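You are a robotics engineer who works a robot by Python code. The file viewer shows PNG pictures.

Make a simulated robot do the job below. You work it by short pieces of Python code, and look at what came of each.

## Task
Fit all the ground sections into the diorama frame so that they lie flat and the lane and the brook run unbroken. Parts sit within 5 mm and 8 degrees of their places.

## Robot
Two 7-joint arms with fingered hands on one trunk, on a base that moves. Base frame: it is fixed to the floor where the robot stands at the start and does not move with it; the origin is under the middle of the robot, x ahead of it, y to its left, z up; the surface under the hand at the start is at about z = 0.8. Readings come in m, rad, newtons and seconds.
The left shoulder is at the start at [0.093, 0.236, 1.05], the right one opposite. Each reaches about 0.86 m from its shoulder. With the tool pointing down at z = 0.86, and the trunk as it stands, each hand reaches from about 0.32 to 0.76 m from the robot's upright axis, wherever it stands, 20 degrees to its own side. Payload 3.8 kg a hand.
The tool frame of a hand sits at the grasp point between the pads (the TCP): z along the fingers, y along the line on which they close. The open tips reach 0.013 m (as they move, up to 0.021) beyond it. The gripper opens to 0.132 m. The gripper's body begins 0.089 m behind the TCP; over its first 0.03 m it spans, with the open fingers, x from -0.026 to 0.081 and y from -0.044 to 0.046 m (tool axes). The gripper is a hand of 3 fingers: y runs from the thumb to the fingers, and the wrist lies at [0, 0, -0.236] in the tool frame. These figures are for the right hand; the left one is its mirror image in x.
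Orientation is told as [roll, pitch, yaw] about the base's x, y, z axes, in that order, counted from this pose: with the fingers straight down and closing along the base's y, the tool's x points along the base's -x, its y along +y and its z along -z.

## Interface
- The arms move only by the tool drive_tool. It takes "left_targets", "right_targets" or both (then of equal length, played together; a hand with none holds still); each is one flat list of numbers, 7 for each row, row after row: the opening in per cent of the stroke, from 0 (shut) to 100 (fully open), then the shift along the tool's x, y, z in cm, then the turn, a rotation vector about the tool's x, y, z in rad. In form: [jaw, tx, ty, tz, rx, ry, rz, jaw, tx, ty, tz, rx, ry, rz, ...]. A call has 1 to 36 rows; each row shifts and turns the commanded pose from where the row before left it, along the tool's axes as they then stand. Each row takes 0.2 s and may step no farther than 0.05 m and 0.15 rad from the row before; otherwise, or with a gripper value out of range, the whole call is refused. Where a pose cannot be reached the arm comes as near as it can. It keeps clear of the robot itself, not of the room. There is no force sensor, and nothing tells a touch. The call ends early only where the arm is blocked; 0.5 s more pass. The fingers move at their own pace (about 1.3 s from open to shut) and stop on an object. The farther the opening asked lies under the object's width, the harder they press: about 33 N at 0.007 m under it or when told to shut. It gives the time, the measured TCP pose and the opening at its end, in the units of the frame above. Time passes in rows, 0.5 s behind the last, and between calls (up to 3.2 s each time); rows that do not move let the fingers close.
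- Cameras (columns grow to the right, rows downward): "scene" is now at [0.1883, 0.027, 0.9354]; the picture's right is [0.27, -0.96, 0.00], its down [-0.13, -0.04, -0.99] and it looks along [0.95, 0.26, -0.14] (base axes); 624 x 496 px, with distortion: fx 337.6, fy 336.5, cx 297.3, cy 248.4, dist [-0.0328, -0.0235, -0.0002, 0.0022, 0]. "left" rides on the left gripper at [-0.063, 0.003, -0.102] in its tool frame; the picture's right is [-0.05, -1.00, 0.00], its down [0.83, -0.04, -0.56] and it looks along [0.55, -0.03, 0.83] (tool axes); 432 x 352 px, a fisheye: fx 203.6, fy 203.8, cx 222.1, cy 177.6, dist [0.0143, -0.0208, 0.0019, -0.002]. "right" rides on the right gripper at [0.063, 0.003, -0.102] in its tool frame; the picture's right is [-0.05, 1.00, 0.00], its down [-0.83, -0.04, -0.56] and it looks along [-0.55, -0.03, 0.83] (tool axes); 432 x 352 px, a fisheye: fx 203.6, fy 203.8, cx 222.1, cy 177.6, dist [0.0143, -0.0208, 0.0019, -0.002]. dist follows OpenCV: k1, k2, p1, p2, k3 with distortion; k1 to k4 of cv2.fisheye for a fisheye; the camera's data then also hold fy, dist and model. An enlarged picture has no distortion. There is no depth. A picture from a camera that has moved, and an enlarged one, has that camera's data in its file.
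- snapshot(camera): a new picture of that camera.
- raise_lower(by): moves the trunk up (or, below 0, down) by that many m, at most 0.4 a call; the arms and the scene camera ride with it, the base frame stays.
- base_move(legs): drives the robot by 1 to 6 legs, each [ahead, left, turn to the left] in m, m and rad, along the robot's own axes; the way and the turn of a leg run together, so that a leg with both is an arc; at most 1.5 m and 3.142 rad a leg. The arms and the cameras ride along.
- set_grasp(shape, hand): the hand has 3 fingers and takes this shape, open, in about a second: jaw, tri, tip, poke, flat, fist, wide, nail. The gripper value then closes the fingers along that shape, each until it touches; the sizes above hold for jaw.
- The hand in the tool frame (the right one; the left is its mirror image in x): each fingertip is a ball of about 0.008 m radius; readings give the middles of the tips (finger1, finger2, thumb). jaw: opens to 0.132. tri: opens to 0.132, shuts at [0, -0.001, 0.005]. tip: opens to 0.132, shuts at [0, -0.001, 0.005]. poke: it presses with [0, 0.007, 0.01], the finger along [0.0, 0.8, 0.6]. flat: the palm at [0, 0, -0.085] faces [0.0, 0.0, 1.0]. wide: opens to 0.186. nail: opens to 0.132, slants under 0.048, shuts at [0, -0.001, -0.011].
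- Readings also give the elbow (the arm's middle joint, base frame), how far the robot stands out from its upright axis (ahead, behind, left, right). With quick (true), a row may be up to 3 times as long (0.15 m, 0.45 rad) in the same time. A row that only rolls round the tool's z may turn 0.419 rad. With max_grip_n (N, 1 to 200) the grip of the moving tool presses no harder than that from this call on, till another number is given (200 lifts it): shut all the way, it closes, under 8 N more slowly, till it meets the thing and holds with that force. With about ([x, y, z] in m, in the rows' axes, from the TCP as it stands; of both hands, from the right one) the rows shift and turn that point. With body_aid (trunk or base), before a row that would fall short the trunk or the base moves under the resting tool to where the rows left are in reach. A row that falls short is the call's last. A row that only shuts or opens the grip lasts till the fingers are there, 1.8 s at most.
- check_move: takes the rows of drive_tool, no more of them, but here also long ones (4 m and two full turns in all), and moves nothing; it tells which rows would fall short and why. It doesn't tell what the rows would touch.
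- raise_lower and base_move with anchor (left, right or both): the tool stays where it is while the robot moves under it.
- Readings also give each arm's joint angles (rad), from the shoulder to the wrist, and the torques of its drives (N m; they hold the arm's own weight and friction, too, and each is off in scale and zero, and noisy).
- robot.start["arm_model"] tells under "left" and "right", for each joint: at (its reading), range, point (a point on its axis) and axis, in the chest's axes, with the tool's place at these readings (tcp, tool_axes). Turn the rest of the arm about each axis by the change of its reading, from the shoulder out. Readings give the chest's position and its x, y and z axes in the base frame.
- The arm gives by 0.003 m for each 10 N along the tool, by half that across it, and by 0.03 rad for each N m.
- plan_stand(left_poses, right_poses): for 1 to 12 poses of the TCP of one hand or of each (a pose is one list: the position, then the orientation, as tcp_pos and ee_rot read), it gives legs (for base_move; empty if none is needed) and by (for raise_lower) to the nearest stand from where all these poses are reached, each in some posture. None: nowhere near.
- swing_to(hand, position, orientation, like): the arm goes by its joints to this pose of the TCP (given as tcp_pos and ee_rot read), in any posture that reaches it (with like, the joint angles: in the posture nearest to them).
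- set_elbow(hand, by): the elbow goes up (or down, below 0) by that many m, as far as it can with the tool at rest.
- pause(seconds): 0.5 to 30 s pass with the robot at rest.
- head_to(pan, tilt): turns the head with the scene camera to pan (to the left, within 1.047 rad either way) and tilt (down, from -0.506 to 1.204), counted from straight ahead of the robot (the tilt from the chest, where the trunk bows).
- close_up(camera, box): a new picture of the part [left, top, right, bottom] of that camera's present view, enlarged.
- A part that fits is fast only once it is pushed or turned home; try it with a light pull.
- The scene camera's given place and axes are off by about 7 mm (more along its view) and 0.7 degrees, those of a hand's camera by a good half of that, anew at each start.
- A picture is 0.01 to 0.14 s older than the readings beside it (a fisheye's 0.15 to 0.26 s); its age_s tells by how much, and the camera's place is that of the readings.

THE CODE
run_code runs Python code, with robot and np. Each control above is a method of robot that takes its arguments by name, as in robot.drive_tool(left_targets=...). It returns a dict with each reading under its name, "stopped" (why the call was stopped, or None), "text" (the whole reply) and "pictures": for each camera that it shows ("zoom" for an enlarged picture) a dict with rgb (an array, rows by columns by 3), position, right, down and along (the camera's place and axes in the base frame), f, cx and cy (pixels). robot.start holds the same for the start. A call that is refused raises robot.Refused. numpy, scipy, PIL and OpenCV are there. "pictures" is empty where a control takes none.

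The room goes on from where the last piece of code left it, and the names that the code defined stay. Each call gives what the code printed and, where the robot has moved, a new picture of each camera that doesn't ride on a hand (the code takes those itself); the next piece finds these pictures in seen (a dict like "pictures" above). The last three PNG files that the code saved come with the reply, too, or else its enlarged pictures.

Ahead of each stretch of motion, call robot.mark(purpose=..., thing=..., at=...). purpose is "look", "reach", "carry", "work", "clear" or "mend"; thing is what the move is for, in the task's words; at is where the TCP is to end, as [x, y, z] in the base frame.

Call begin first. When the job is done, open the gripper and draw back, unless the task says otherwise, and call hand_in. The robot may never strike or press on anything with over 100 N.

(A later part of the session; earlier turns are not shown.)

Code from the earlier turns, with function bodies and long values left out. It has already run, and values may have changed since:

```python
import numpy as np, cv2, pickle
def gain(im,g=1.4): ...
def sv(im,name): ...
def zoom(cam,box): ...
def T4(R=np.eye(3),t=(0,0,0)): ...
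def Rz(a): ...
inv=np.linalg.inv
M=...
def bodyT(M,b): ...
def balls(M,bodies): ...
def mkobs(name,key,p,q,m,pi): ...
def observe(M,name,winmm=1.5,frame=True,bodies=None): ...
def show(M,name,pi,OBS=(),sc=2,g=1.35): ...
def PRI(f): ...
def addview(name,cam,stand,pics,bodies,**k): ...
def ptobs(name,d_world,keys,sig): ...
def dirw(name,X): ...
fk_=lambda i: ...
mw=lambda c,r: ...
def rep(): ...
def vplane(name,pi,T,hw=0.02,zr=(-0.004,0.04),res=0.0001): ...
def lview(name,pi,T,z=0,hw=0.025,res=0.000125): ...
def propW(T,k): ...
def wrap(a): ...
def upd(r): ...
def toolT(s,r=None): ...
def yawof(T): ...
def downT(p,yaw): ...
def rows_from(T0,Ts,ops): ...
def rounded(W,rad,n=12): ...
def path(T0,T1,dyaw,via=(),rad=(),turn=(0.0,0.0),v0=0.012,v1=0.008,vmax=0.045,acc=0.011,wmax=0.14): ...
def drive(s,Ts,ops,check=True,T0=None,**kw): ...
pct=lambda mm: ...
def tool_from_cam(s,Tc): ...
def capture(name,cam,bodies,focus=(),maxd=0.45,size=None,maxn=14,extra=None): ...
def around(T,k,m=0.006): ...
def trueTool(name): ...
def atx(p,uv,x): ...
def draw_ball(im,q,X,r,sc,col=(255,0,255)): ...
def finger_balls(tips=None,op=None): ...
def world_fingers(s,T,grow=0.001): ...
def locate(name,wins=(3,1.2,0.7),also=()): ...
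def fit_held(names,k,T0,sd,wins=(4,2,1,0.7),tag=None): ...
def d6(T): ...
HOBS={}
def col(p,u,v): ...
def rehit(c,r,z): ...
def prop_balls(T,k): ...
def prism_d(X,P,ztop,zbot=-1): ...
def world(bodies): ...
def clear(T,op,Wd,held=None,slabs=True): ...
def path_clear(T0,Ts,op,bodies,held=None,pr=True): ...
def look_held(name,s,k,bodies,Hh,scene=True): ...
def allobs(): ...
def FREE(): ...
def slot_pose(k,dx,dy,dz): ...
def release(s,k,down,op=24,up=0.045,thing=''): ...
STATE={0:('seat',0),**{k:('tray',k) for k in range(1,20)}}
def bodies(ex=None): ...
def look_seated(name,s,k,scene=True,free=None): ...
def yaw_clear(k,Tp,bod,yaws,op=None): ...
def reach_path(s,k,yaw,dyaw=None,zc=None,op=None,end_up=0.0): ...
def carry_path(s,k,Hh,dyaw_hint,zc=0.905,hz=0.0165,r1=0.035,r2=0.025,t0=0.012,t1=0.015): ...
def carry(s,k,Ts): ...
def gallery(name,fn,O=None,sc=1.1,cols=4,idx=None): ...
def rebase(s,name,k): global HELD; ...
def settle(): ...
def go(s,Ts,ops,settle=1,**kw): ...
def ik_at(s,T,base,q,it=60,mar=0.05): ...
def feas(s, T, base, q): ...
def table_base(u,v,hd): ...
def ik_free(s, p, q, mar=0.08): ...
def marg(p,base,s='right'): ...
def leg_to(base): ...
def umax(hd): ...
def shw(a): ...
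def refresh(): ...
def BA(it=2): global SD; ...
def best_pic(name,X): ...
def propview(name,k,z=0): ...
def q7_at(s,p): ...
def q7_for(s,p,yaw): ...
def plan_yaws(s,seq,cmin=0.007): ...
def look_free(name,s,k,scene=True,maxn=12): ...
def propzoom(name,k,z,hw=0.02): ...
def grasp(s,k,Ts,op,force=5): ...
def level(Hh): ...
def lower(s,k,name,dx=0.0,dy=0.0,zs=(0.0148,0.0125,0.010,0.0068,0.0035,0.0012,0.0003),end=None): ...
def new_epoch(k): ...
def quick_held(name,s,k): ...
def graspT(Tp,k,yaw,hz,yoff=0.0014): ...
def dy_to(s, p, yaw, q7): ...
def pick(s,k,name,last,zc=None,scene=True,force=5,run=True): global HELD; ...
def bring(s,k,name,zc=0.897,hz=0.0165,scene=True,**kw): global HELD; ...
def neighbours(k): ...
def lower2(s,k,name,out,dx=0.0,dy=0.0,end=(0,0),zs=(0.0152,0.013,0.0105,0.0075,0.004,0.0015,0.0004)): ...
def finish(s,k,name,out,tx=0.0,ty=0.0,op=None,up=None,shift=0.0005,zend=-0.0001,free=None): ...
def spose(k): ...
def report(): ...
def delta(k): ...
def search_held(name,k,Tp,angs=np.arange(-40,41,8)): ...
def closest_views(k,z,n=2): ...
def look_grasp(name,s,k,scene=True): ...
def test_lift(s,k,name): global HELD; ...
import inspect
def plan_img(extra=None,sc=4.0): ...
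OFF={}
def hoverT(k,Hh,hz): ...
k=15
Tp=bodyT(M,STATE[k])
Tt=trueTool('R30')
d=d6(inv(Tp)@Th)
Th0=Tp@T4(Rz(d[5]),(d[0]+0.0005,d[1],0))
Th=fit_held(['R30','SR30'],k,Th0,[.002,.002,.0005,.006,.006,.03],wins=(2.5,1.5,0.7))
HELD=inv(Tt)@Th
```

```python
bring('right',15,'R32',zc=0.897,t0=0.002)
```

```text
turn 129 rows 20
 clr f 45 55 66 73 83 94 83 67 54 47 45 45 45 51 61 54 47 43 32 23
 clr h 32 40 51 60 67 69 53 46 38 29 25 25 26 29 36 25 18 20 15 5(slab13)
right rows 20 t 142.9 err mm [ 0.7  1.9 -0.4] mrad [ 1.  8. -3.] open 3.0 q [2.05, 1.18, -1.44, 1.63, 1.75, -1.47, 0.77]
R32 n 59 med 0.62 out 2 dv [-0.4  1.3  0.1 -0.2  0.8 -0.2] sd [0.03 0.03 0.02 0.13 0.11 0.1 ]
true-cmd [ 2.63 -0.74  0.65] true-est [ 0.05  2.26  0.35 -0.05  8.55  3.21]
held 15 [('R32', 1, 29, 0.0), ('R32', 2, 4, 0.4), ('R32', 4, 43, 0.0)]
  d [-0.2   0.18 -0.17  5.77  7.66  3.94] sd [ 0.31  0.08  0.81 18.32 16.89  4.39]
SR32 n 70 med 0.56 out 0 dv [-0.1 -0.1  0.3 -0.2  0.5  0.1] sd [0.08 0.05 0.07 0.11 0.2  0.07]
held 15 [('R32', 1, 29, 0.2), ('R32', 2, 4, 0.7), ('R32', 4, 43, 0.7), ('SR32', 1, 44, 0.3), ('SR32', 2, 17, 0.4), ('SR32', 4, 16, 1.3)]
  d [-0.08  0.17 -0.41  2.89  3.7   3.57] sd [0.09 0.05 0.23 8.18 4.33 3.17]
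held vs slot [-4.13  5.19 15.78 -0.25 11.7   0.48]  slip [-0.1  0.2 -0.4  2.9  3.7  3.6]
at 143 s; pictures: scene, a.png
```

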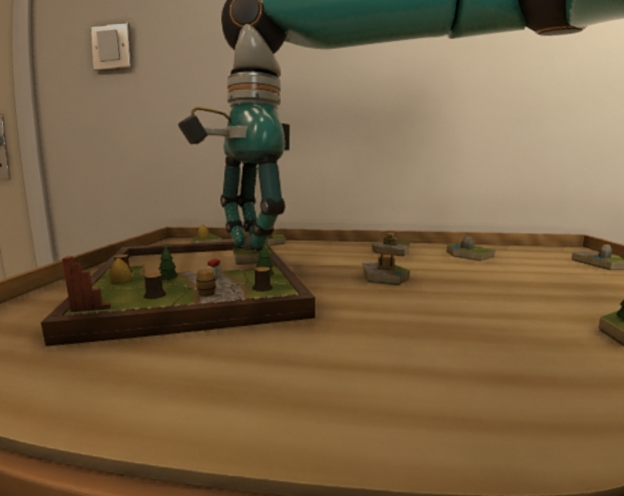

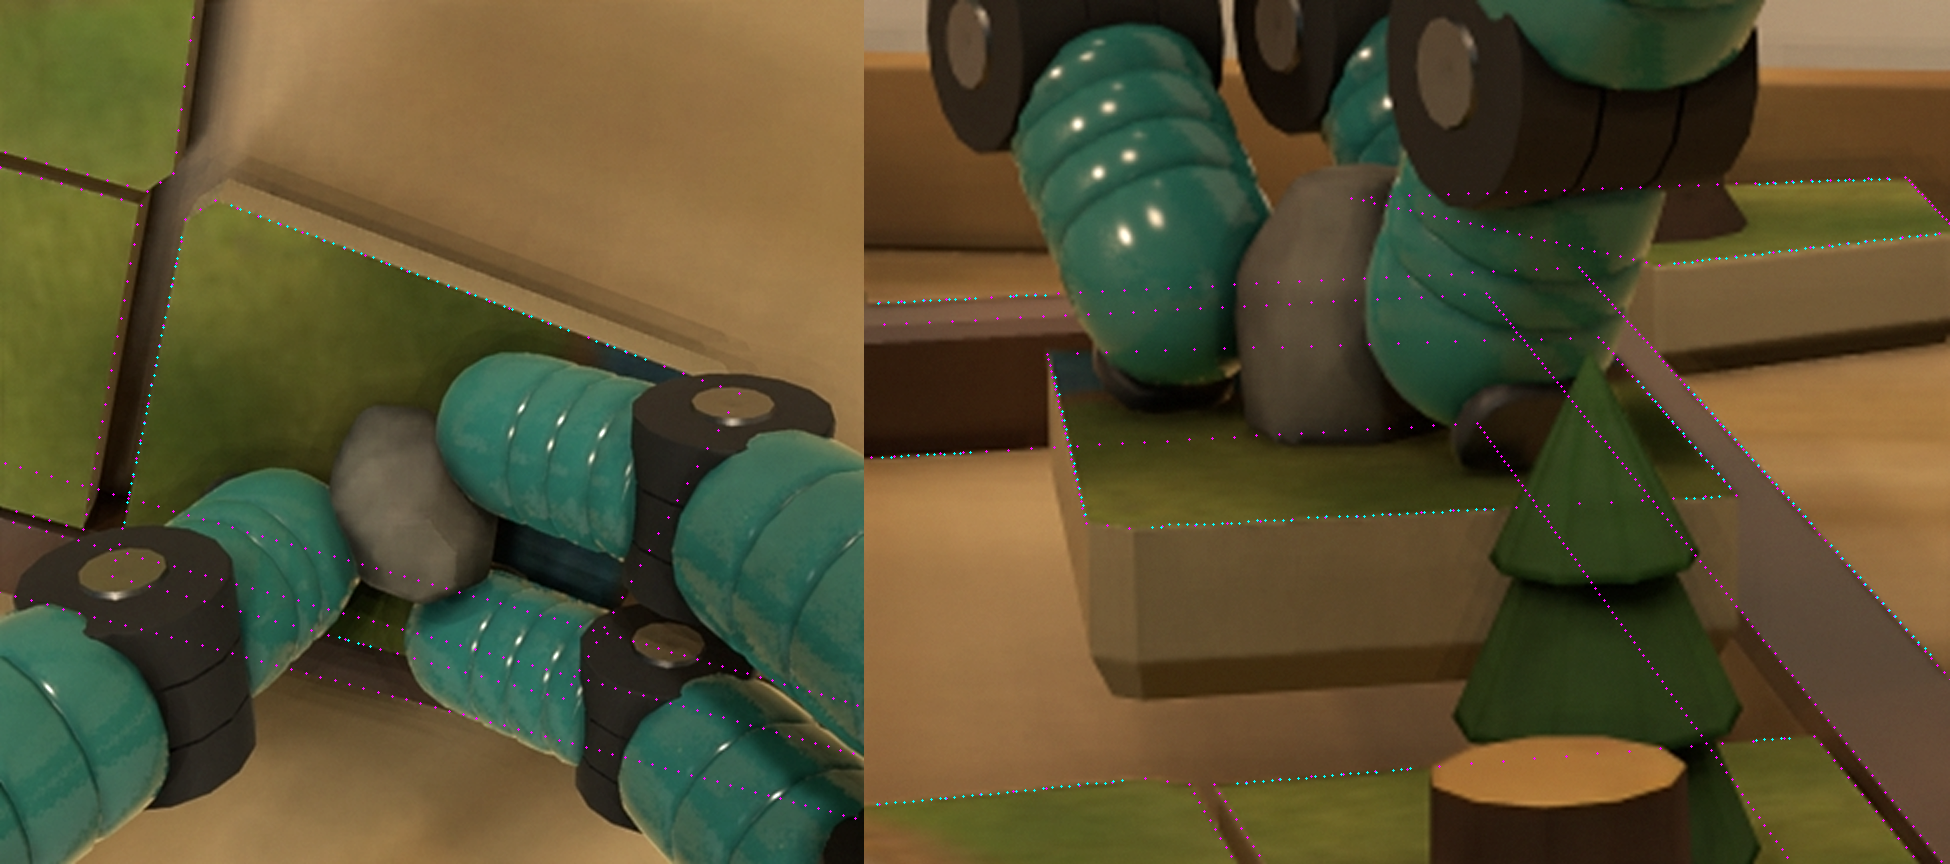

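```python
lower2('right',15,'R32','R33',dx=-0.002,dy=0.0028,end=(0.0008,-0.0005),zs=(0.0145,0.012,0.0095,0.007,0.005,0.003,0.0015,0.0005))
```

```text
held vs slot [-4.13  5.19 15.78 -0.25 11.7   0.48]
right rows 8 t 145.3 err mm [ 0.  -0.7 -0.6] mrad [-5.  2. -4.] open 3.0 q [2.03, 1.18, -1.44, 1.66, 1.73, -1.46, 0.79]
R33 n 33 med 0.64 out 0 dv [-1.1 -0.6  0.3  0.2  0.8 -0.6] sd [0.04 0.03 0.03 0.13 0.15 0.1 ]
true-est [ 0.09  0.56 -0.44  5.19 -0.42  0.86]
held 15 [('R33', 1, 21, 0.5), ('R33', 2, 4, 0.6), ('R33', 4, 43, 0.3)]
  d [-0.05  0.14  0.2   3.77 -7.48  0.57] sd [ 0.13  0.06  0.34 11.13  7.97  3.84]
held vs slot [ 0.52  0.01  1.13 -0.93 -9.76 -0.21]  slip [-0.1  0.1  0.2  3.8 -7.5  0.6]
at 146 s; pictures: scene, a.png
```

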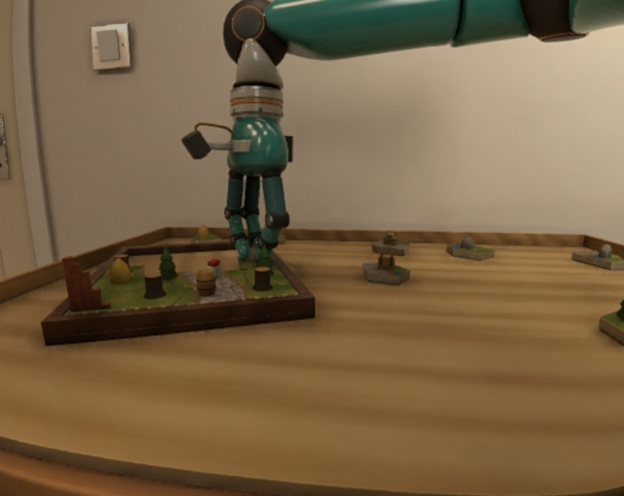

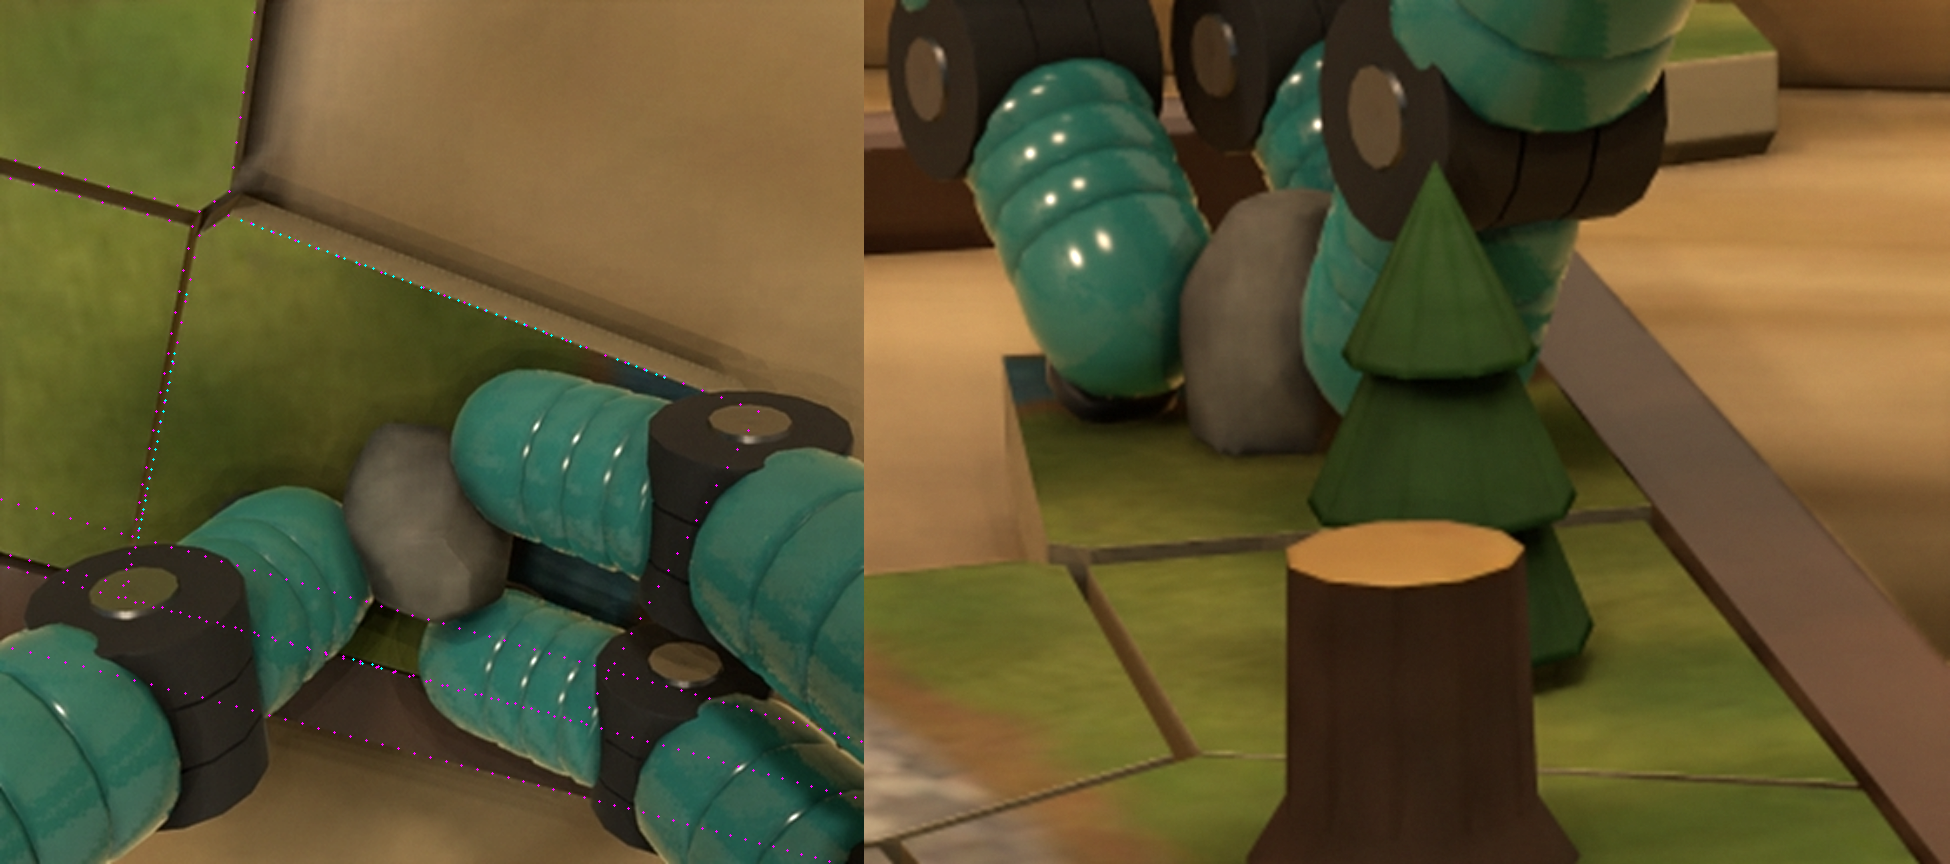

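```python
Tt=trueTool('R33')
for op in (0.02,0.024,0.028):
    print(op,[ (round(x['f'][0]*1000,1),x['f'][1]) for x in path_clear(Tt,[T4(t=(0,0,z))@Tt for z in (0.0,0.01,0.02,0.03)],op,bodies(15),pr=False)])
finish('right',15,'R33','R34',shift=0.0,tx=0.0004,ty=-0.0003,op=24)
```

```text
0.02 [(np.float64(9.2), 'rim'), (np.float64(11.7), 'rim'), (np.float64(20.2), 'rim'), (np.float64(29.4), 'rim')]
0.024 [(np.float64(8.5), 'slab10'), (np.float64(11.0), 'slab10'), (np.float64(19.7), 'slab10'), (np.float64(28.9), 'prop10')]
0.028 [(np.float64(7.3), 'slab10'), (np.float64(10.0), 'slab10'), (np.float64(19.0), 'slab10'), (np.float64(27.8), 'prop10')]
now [ 0.54 -0.04  0.99 -4.7  -2.27 -0.23] move [-0.29 -0.06 -1.09]
right rows 7 t 148.3 err mm [ 0.2 -1.  -1.2] mrad [-0. -1. -3.] open 24.2 q [2.09, 1.2, -1.4, 1.64, 1.78, -1.55, 0.78]
R34 77 dv [-1.   0.4  0.3 -0.3  1.   0.9] true-cmd [ 2.14 -0.63  1.35] true-est [ 0.55 -0.75 -0.3  -0.45 -0.17  0.12]
s_15 [ 0.12 -1.61 -6.63] sd [0.04 0.18 2.37]
s2_10_1 [ 0.05 -0.21 -0.99] sd [0.03 0.06 1.88]
s2_13_3 [-0.7   0.13  0.33] sd [0.03 0.03 2.04]
out [('R34', (('tray', 3), 5), 4.7), ('R34', (('seat', 5), 0), 9.4)]
obs 4806 med 0.4 out 18
seated {1: [-0.6, -0.2, 1.1], 2: [0.3, 1.1, 18.3], 5: [-0.3, -0.4, -0.5], 9: [-0.1, -0.5, 0.4], 10: [0.1, -0.2, -0.9], 12: [0.6, 0.1, 0.0], 13: [-0.7, 0.1, 0.5], 14: [0.2, -0.0, -8.7], 15: [0.1, -1.5, -5.8]}
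at 149 s; pictures: scene, a.png
```

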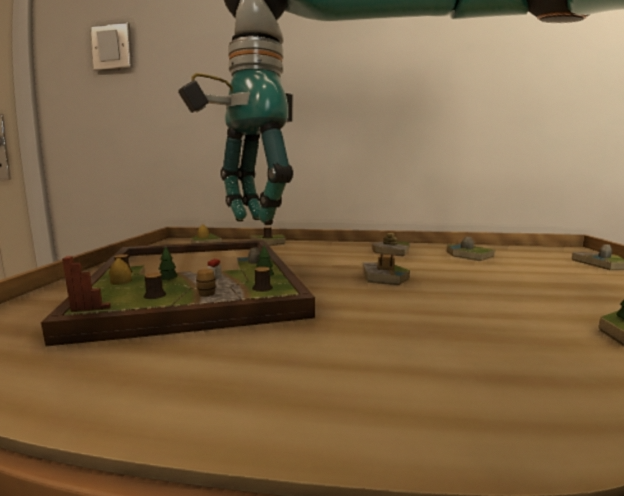

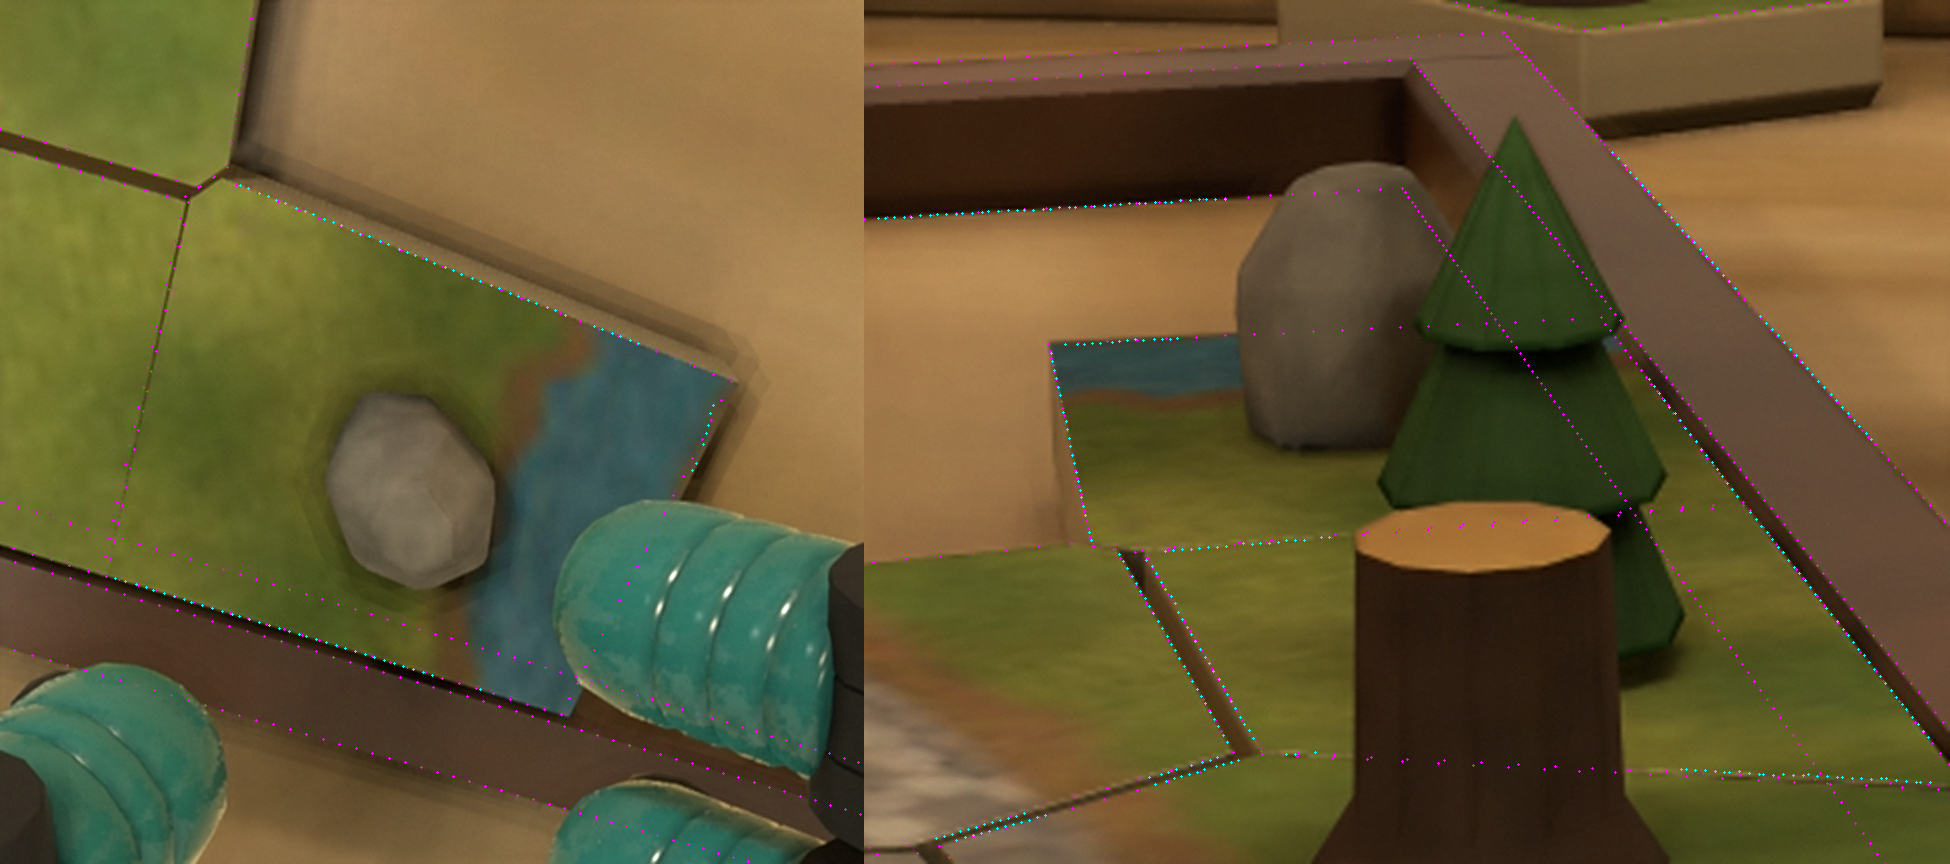

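```python
for k in (19,18,17,16,11,7,8,6):
    q,y,e=q7_at('right',propW(bodyT(M,STATE[k]),k)+[0,0,0.022]); print(k,np.round(q,2),round(y,2),e)
print([j['range'] for j in robot.start['arm_model']['right']['joints']] if 'joints' in robot.start['arm_model']['right'] else robot.start['arm_model']['right'].keys())
```

```text
19 [ 0.58  2.54 -1.69  2.48  2.83 -0.06  0.3 ] -2.12 0.09642651622019692
18 [ 1.1   2.54 -1.09  2.48  2.17 -0.95  0.3 ] -0.76 0.09674453039079209
17 [ 1.55  2.54 -1.74  2.48  1.74 -0.94  0.3 ] -0.75 0.08462207947453242
16 [ 0.99  2.54 -0.96  2.48  2.04 -0.81  0.3 ] -0.6 0.010663849873742146
11 [ 1.19  2.11 -1.21  1.44  2.12 -1.19  0.3 ] -1.29 2.7161759402602386e-05
7 [ 1.48  1.57 -0.89  1.95  1.66 -1.56  0.3 ] -0.16 9.642992224703527e-06
8 [ 1.38  1.71 -0.92  1.43  1.74 -1.49  0.3 ] -0.81 3.353826064783466e-05
6 [ 1.58  1.4  -0.93  1.28  1.56 -1.64  0.3 ] -0.67 6.620955728555225e-05
dict_keys(['at', 'range', 'point', 'axis', 'slides', 'tcp', 'tool_axes'])
at 149 s; pictures: none, as the robot has not moved
```

```python
pick('right',11,'R35','R34',zc=0.90)
```

```text
clr f 35 37 52 48 43 46 64 75 69 69 77 50 50 37 21 14
turn -84 rows 16
right rows 18 t 153.9 err mm [-1.3 -2.   1.6] mrad [ 1. -5. -3.] open 6.3 q [1.85, 2.1, -1.7, 1.45, 1.93, -1.31, 1.03]
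R35 n 13 med 0.58 out 0 dv [ 0.7  0.4  0.2  0.1  1.4 -0.7] sd [0.37 0.31 0.27 0.66 0.85 0.98]
true-cmd [ 2.41 -1.6   1.36] true-est [-0.88  0.82 -2.07 -4.35  4.96  0.03]
SR35 n 73 med 0.55 out 0 dv [ 0.  -0.1  0.2 -0.3  0.4  0. ] sd [0.09 0.04 0.06 0.1  0.21 0.07]
search (77, -8)
held 11 [('R35', 0, 4, 0.5), ('R35', 1, 28, 0.9), ('R35', 2, 6, 1.5), ('R35', 3, 6, 1.4), ('R35', 5, 30, 1.4), ('SR35', 1, 56, 0.4), ('SR35', 2, 21, 2.7), ('SR35', 4, 4, 1.8), ('SR35', 5, 39, 2.3)]
  d [ 0.09  0.09 -0.51 -4.36 -6.02  1.29] sd [0.05 0.05 0.06 2.84 2.3  2.42]
moved on the tray [ -0.8   1.4  -0.4 -11.2 -10.5  22.8] prop in tool [ 0.3  2.1 25. ] tilt in tool [ 5. 20.] tips [[0.0123, 0.0083, 0.0045], [-0.0124, 0.0125, 0.0046], [-0.0002, -0.0147, 0.0038]]
at 154 s; pictures: scene, a.png
```

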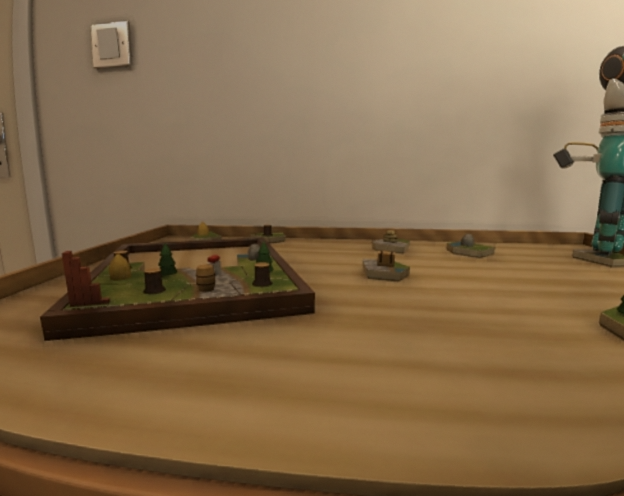

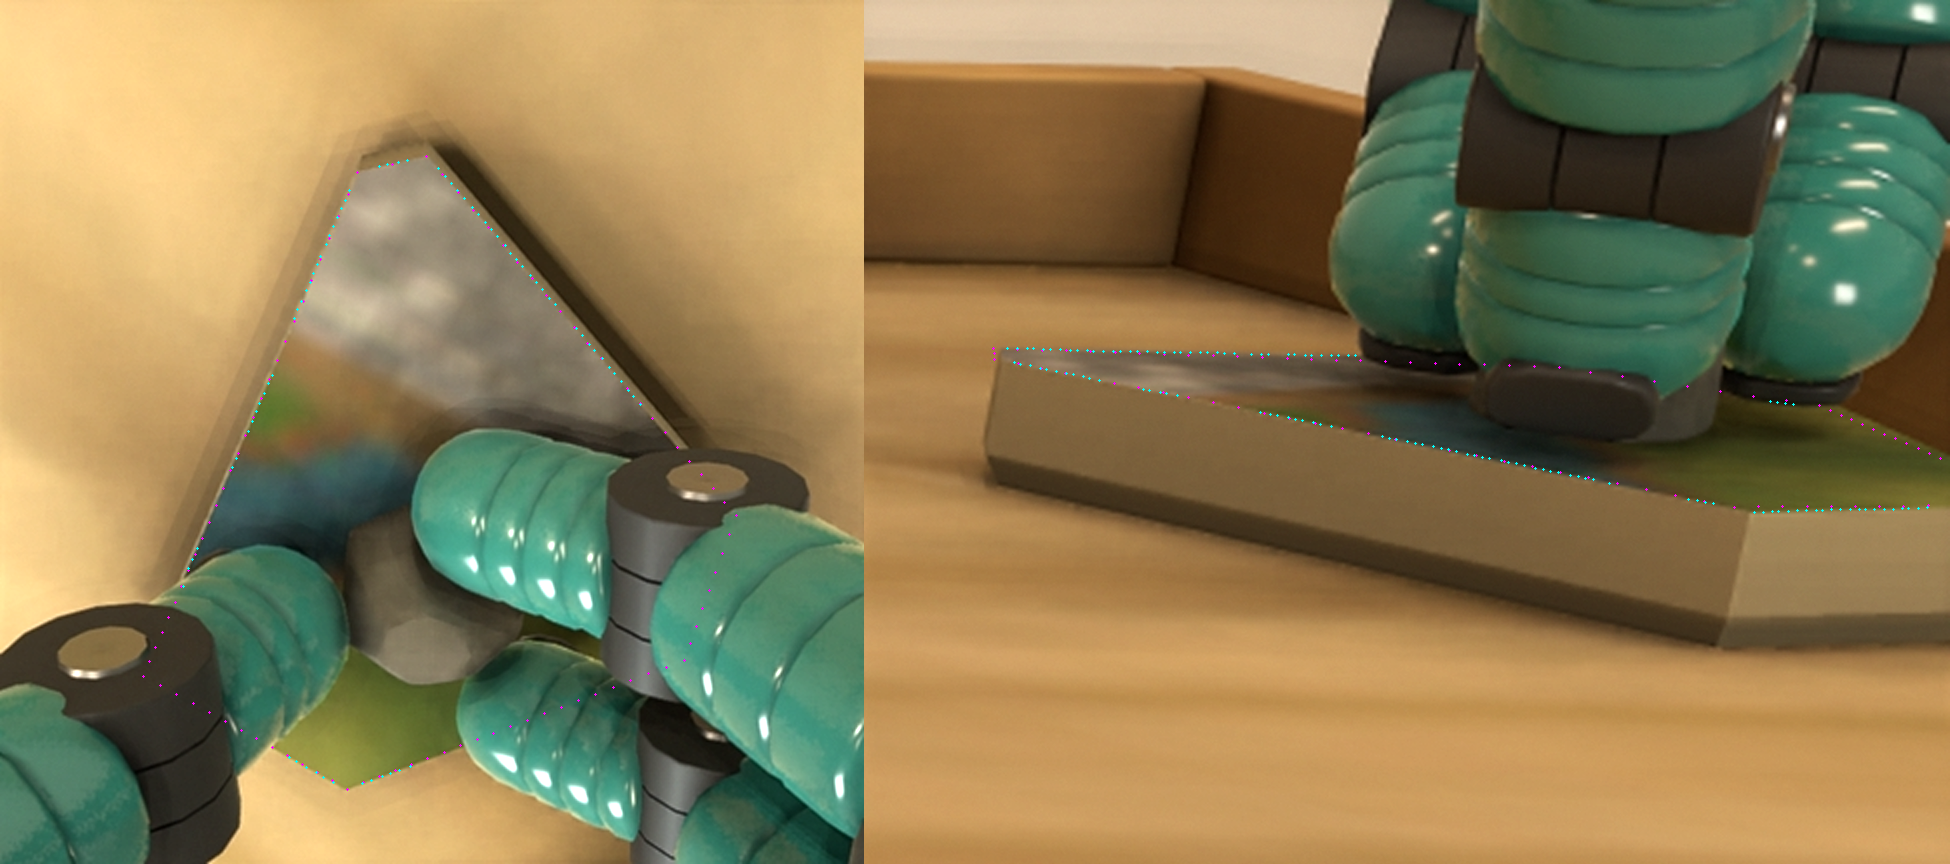

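```python
OFF[11]=(0.0,0.001)
test_lift('right',11,'R36')
```

```text
right rows 3 t 154.9 err mm [-3.2  0.2 -0.7] mrad [-2.  1. -3.] open 4.6 q [1.86, 2.11, -1.65, 1.44, 1.92, -1.37, 1.04]
R36 n 16 med 0.43 out 0 dv [ 1.1  1.  -0.6 -1.8  0.2 -1.2] sd [0.24 0.23 0.21 0.52 0.63 0.61]
SR36 n 73 med 0.61 out 0 dv [ 0.  -0.1  0.2 -0.3  0.5  0.1] sd [0.08 0.04 0.06 0.1  0.2  0.07]
held 11 [('R36', 0, 5, 0.1), ('R36', 1, 31, 0.2), ('R36', 2, 4, 0.0), ('R36', 3, 7, 0.1), ('R36', 5, 38, 0.2)]
  d [-0.24  0.88 -0.28  6.8  -3.83  9.94] sd [ 0.12  0.12  0.67 14.85 16.38  2.22]
held 11 [('R36', 0, 5, 0.1), ('R36', 1, 30, 0.3), ('R36', 2, 4, 0.2), ('R36', 3, 7, 0.1), ('R36', 5, 39, 0.2), ('SR36', 1, 58, 0.4), ('SR36', 2, 17, 0.3), ('SR36', 3, 10, 2.1), ('SR36', 4, 3, 1.2), ('SR36', 5, 44, 0.4)]
  d [ 0.04  0.03 -0.21 -1.37 -6.05 -0.21] sd [0.04 0.04 0.05 2.27 1.83 2.11]
slip [-0.2  0.9 -0.5  5.5 -9.9  9.7]
at 155 s; pictures: scene, a.png
```

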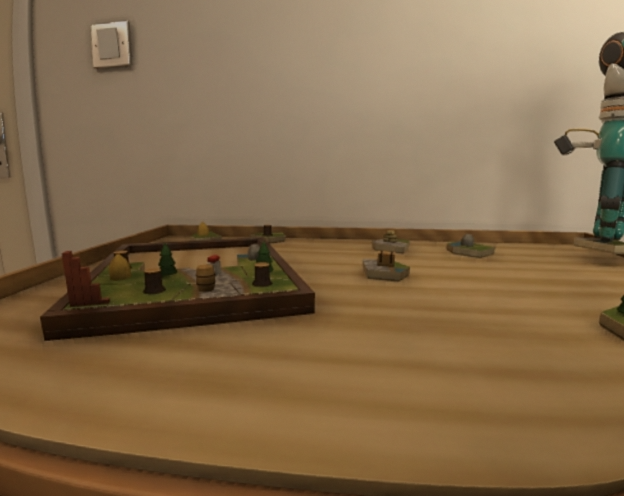

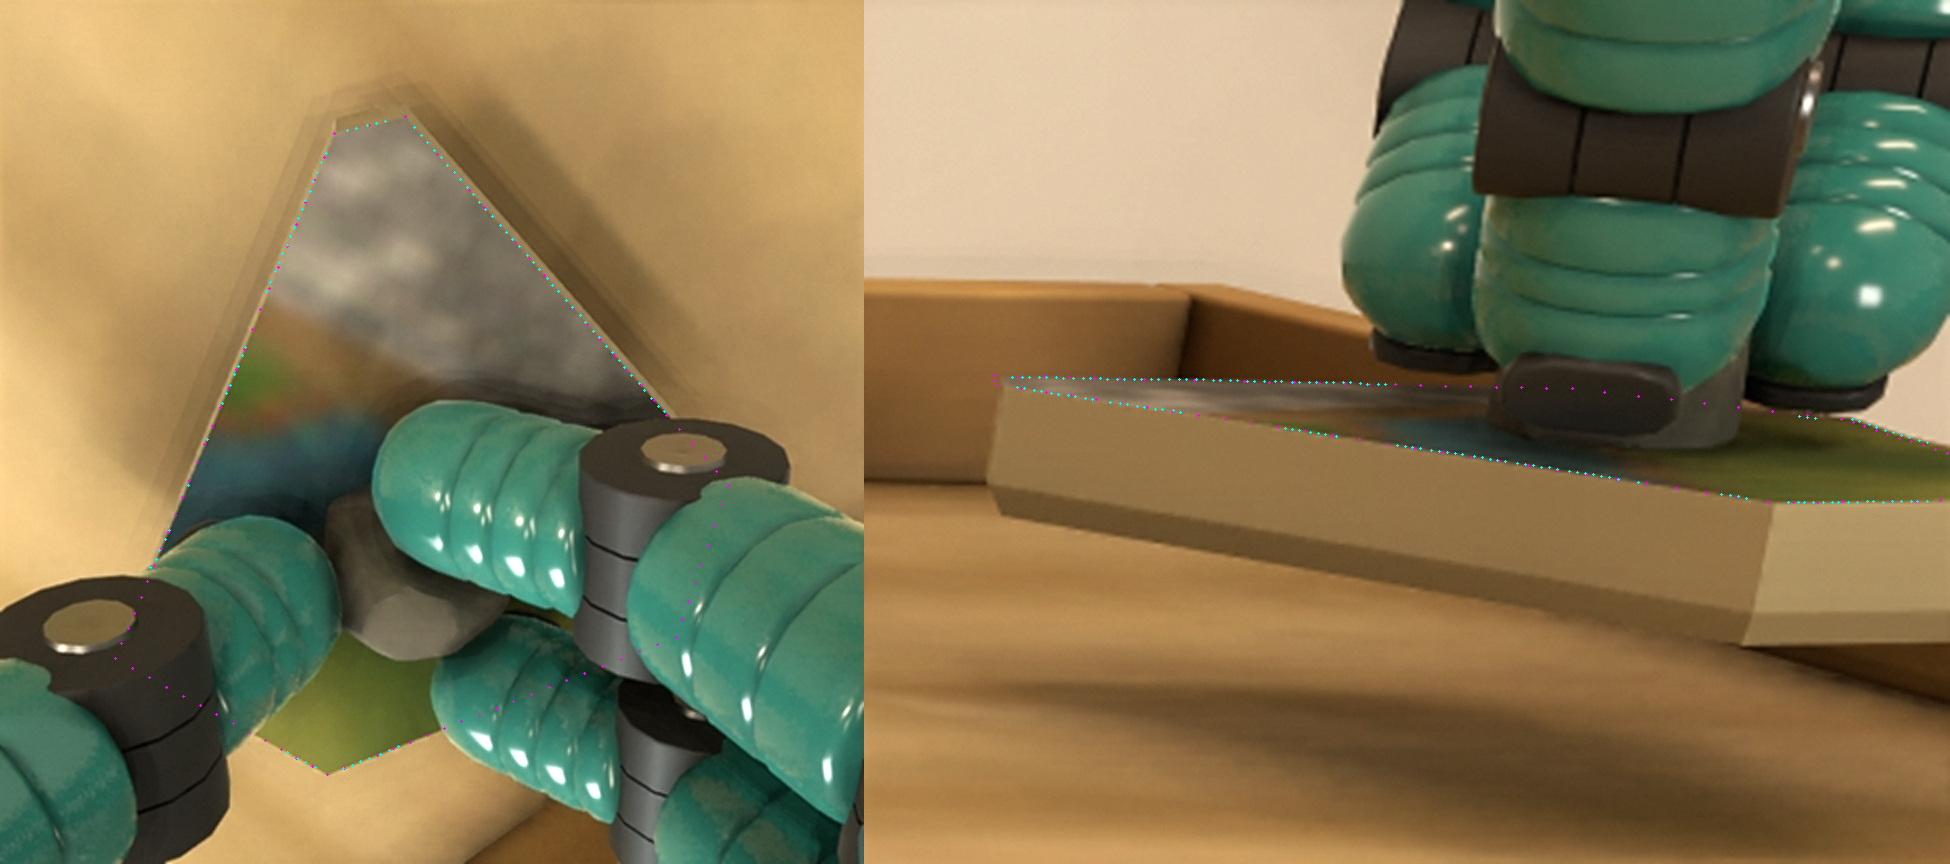

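```python
bring('right',11,'R37',zc=0.90,t0=0.002)
```

```text
turn 105 rows 19
 clr f 37 50 50 50 76 68 67 70 76 61 51 51 63 60 48 46 49 42 34
 clr h 23 31 50 50 50 46 39 45 51 37 31 30 32 29 22 24 29 16 9
right rows 19 t 159.6 err mm [-0.3 -1.  -1.3] mrad [-4. -0. -2.] open 0.0 q [2.08, 0.95, -1.43, 1.3, 1.74, -1.52, 0.3]
R37 n 55 med 0.74 out 2 dv [ 1.  -0.7 -0.3 -0.6 -0.8 -0.1] sd [0.04 0.04 0.02 0.19 0.19 0.15]
true-cmd [ 2.58 -0.31  2.28] true-est [-0.5   0.11  0.79  4.88  0.73  1.79]
Traceback (most recent call last):
  File "code104", line 1, in <module>
    bring('right',11,'R37',zc=0.90,t0=0.002)
    ~~~~~^^^^^^^^^^^^^^^^^^^^^^^^^^^^^^^^^^^
  File "code66", line 7, in bring
    carry(s,k,Ts); look_held(name,s,k,bodies(k),HELD,scene=scene)
                   ~~~~~~~~~^^^^^^^^^^^^^^^^^^^^^^^^^^^^^^^^^^^^^
  File "code34", line 15, in look_held
    Th=fit_held(names,k,Tt@Hh,[.002,.002,.001,.03,.03,.06])
ValueError: need at least one array to concatenate
at 160 s; pictures: scene, 1135_zoom.png, 1136_zoom.png, 1137_zoom.png
```

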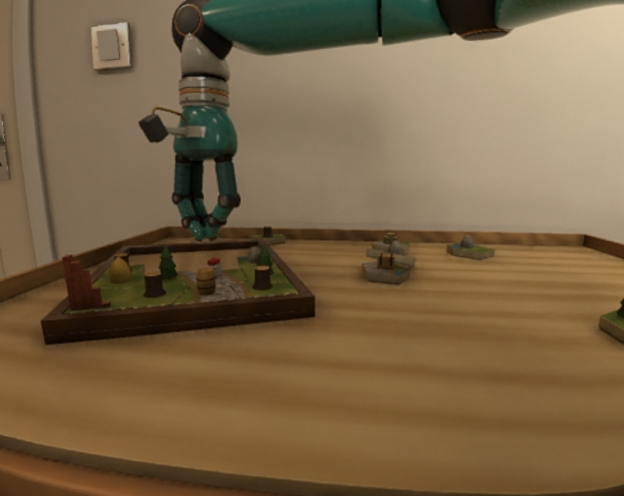

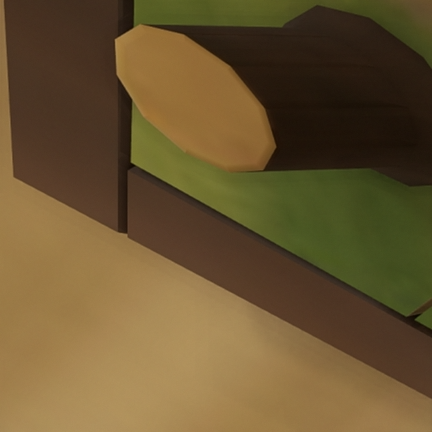

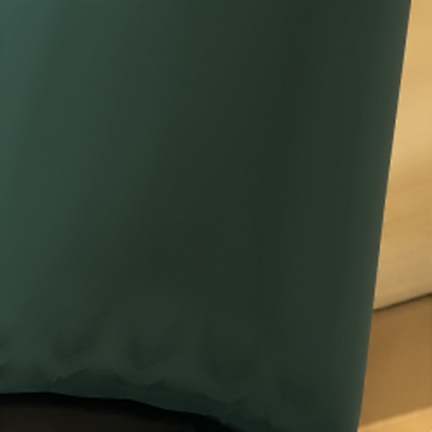

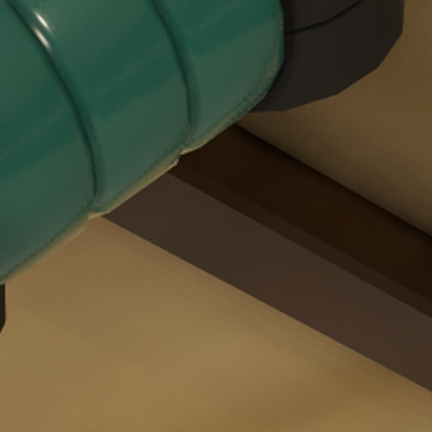

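```python
z=zoom('scene',[345,215,445,295]); z2=robot.snapshot(camera='right')['pictures']['right']
sv(gain(cv2.resize(z['rgb'],None,fx=2,fy=2),1.3),'a.png'); sv(cv2.resize(z2['rgb'],None,fx=2.5,fy=2.5),'b.png')
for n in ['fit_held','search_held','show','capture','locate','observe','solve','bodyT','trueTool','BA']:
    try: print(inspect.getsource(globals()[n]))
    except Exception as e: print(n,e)
```

```text
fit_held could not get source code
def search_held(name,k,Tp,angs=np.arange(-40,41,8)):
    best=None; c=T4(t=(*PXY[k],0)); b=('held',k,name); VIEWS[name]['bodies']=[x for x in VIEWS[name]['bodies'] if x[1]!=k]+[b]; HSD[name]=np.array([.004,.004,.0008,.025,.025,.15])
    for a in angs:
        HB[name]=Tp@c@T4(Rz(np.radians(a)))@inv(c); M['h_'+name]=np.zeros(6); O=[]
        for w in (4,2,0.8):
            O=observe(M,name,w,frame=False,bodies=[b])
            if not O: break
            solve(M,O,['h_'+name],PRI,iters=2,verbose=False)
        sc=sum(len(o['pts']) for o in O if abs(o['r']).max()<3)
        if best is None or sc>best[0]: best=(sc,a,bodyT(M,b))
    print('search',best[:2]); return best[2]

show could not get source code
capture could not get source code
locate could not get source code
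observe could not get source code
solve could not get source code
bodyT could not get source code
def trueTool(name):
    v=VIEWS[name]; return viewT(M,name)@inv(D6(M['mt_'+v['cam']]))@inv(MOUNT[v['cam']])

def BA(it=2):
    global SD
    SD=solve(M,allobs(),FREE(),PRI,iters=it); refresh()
at 160 s; pictures: a.png, b.png
```

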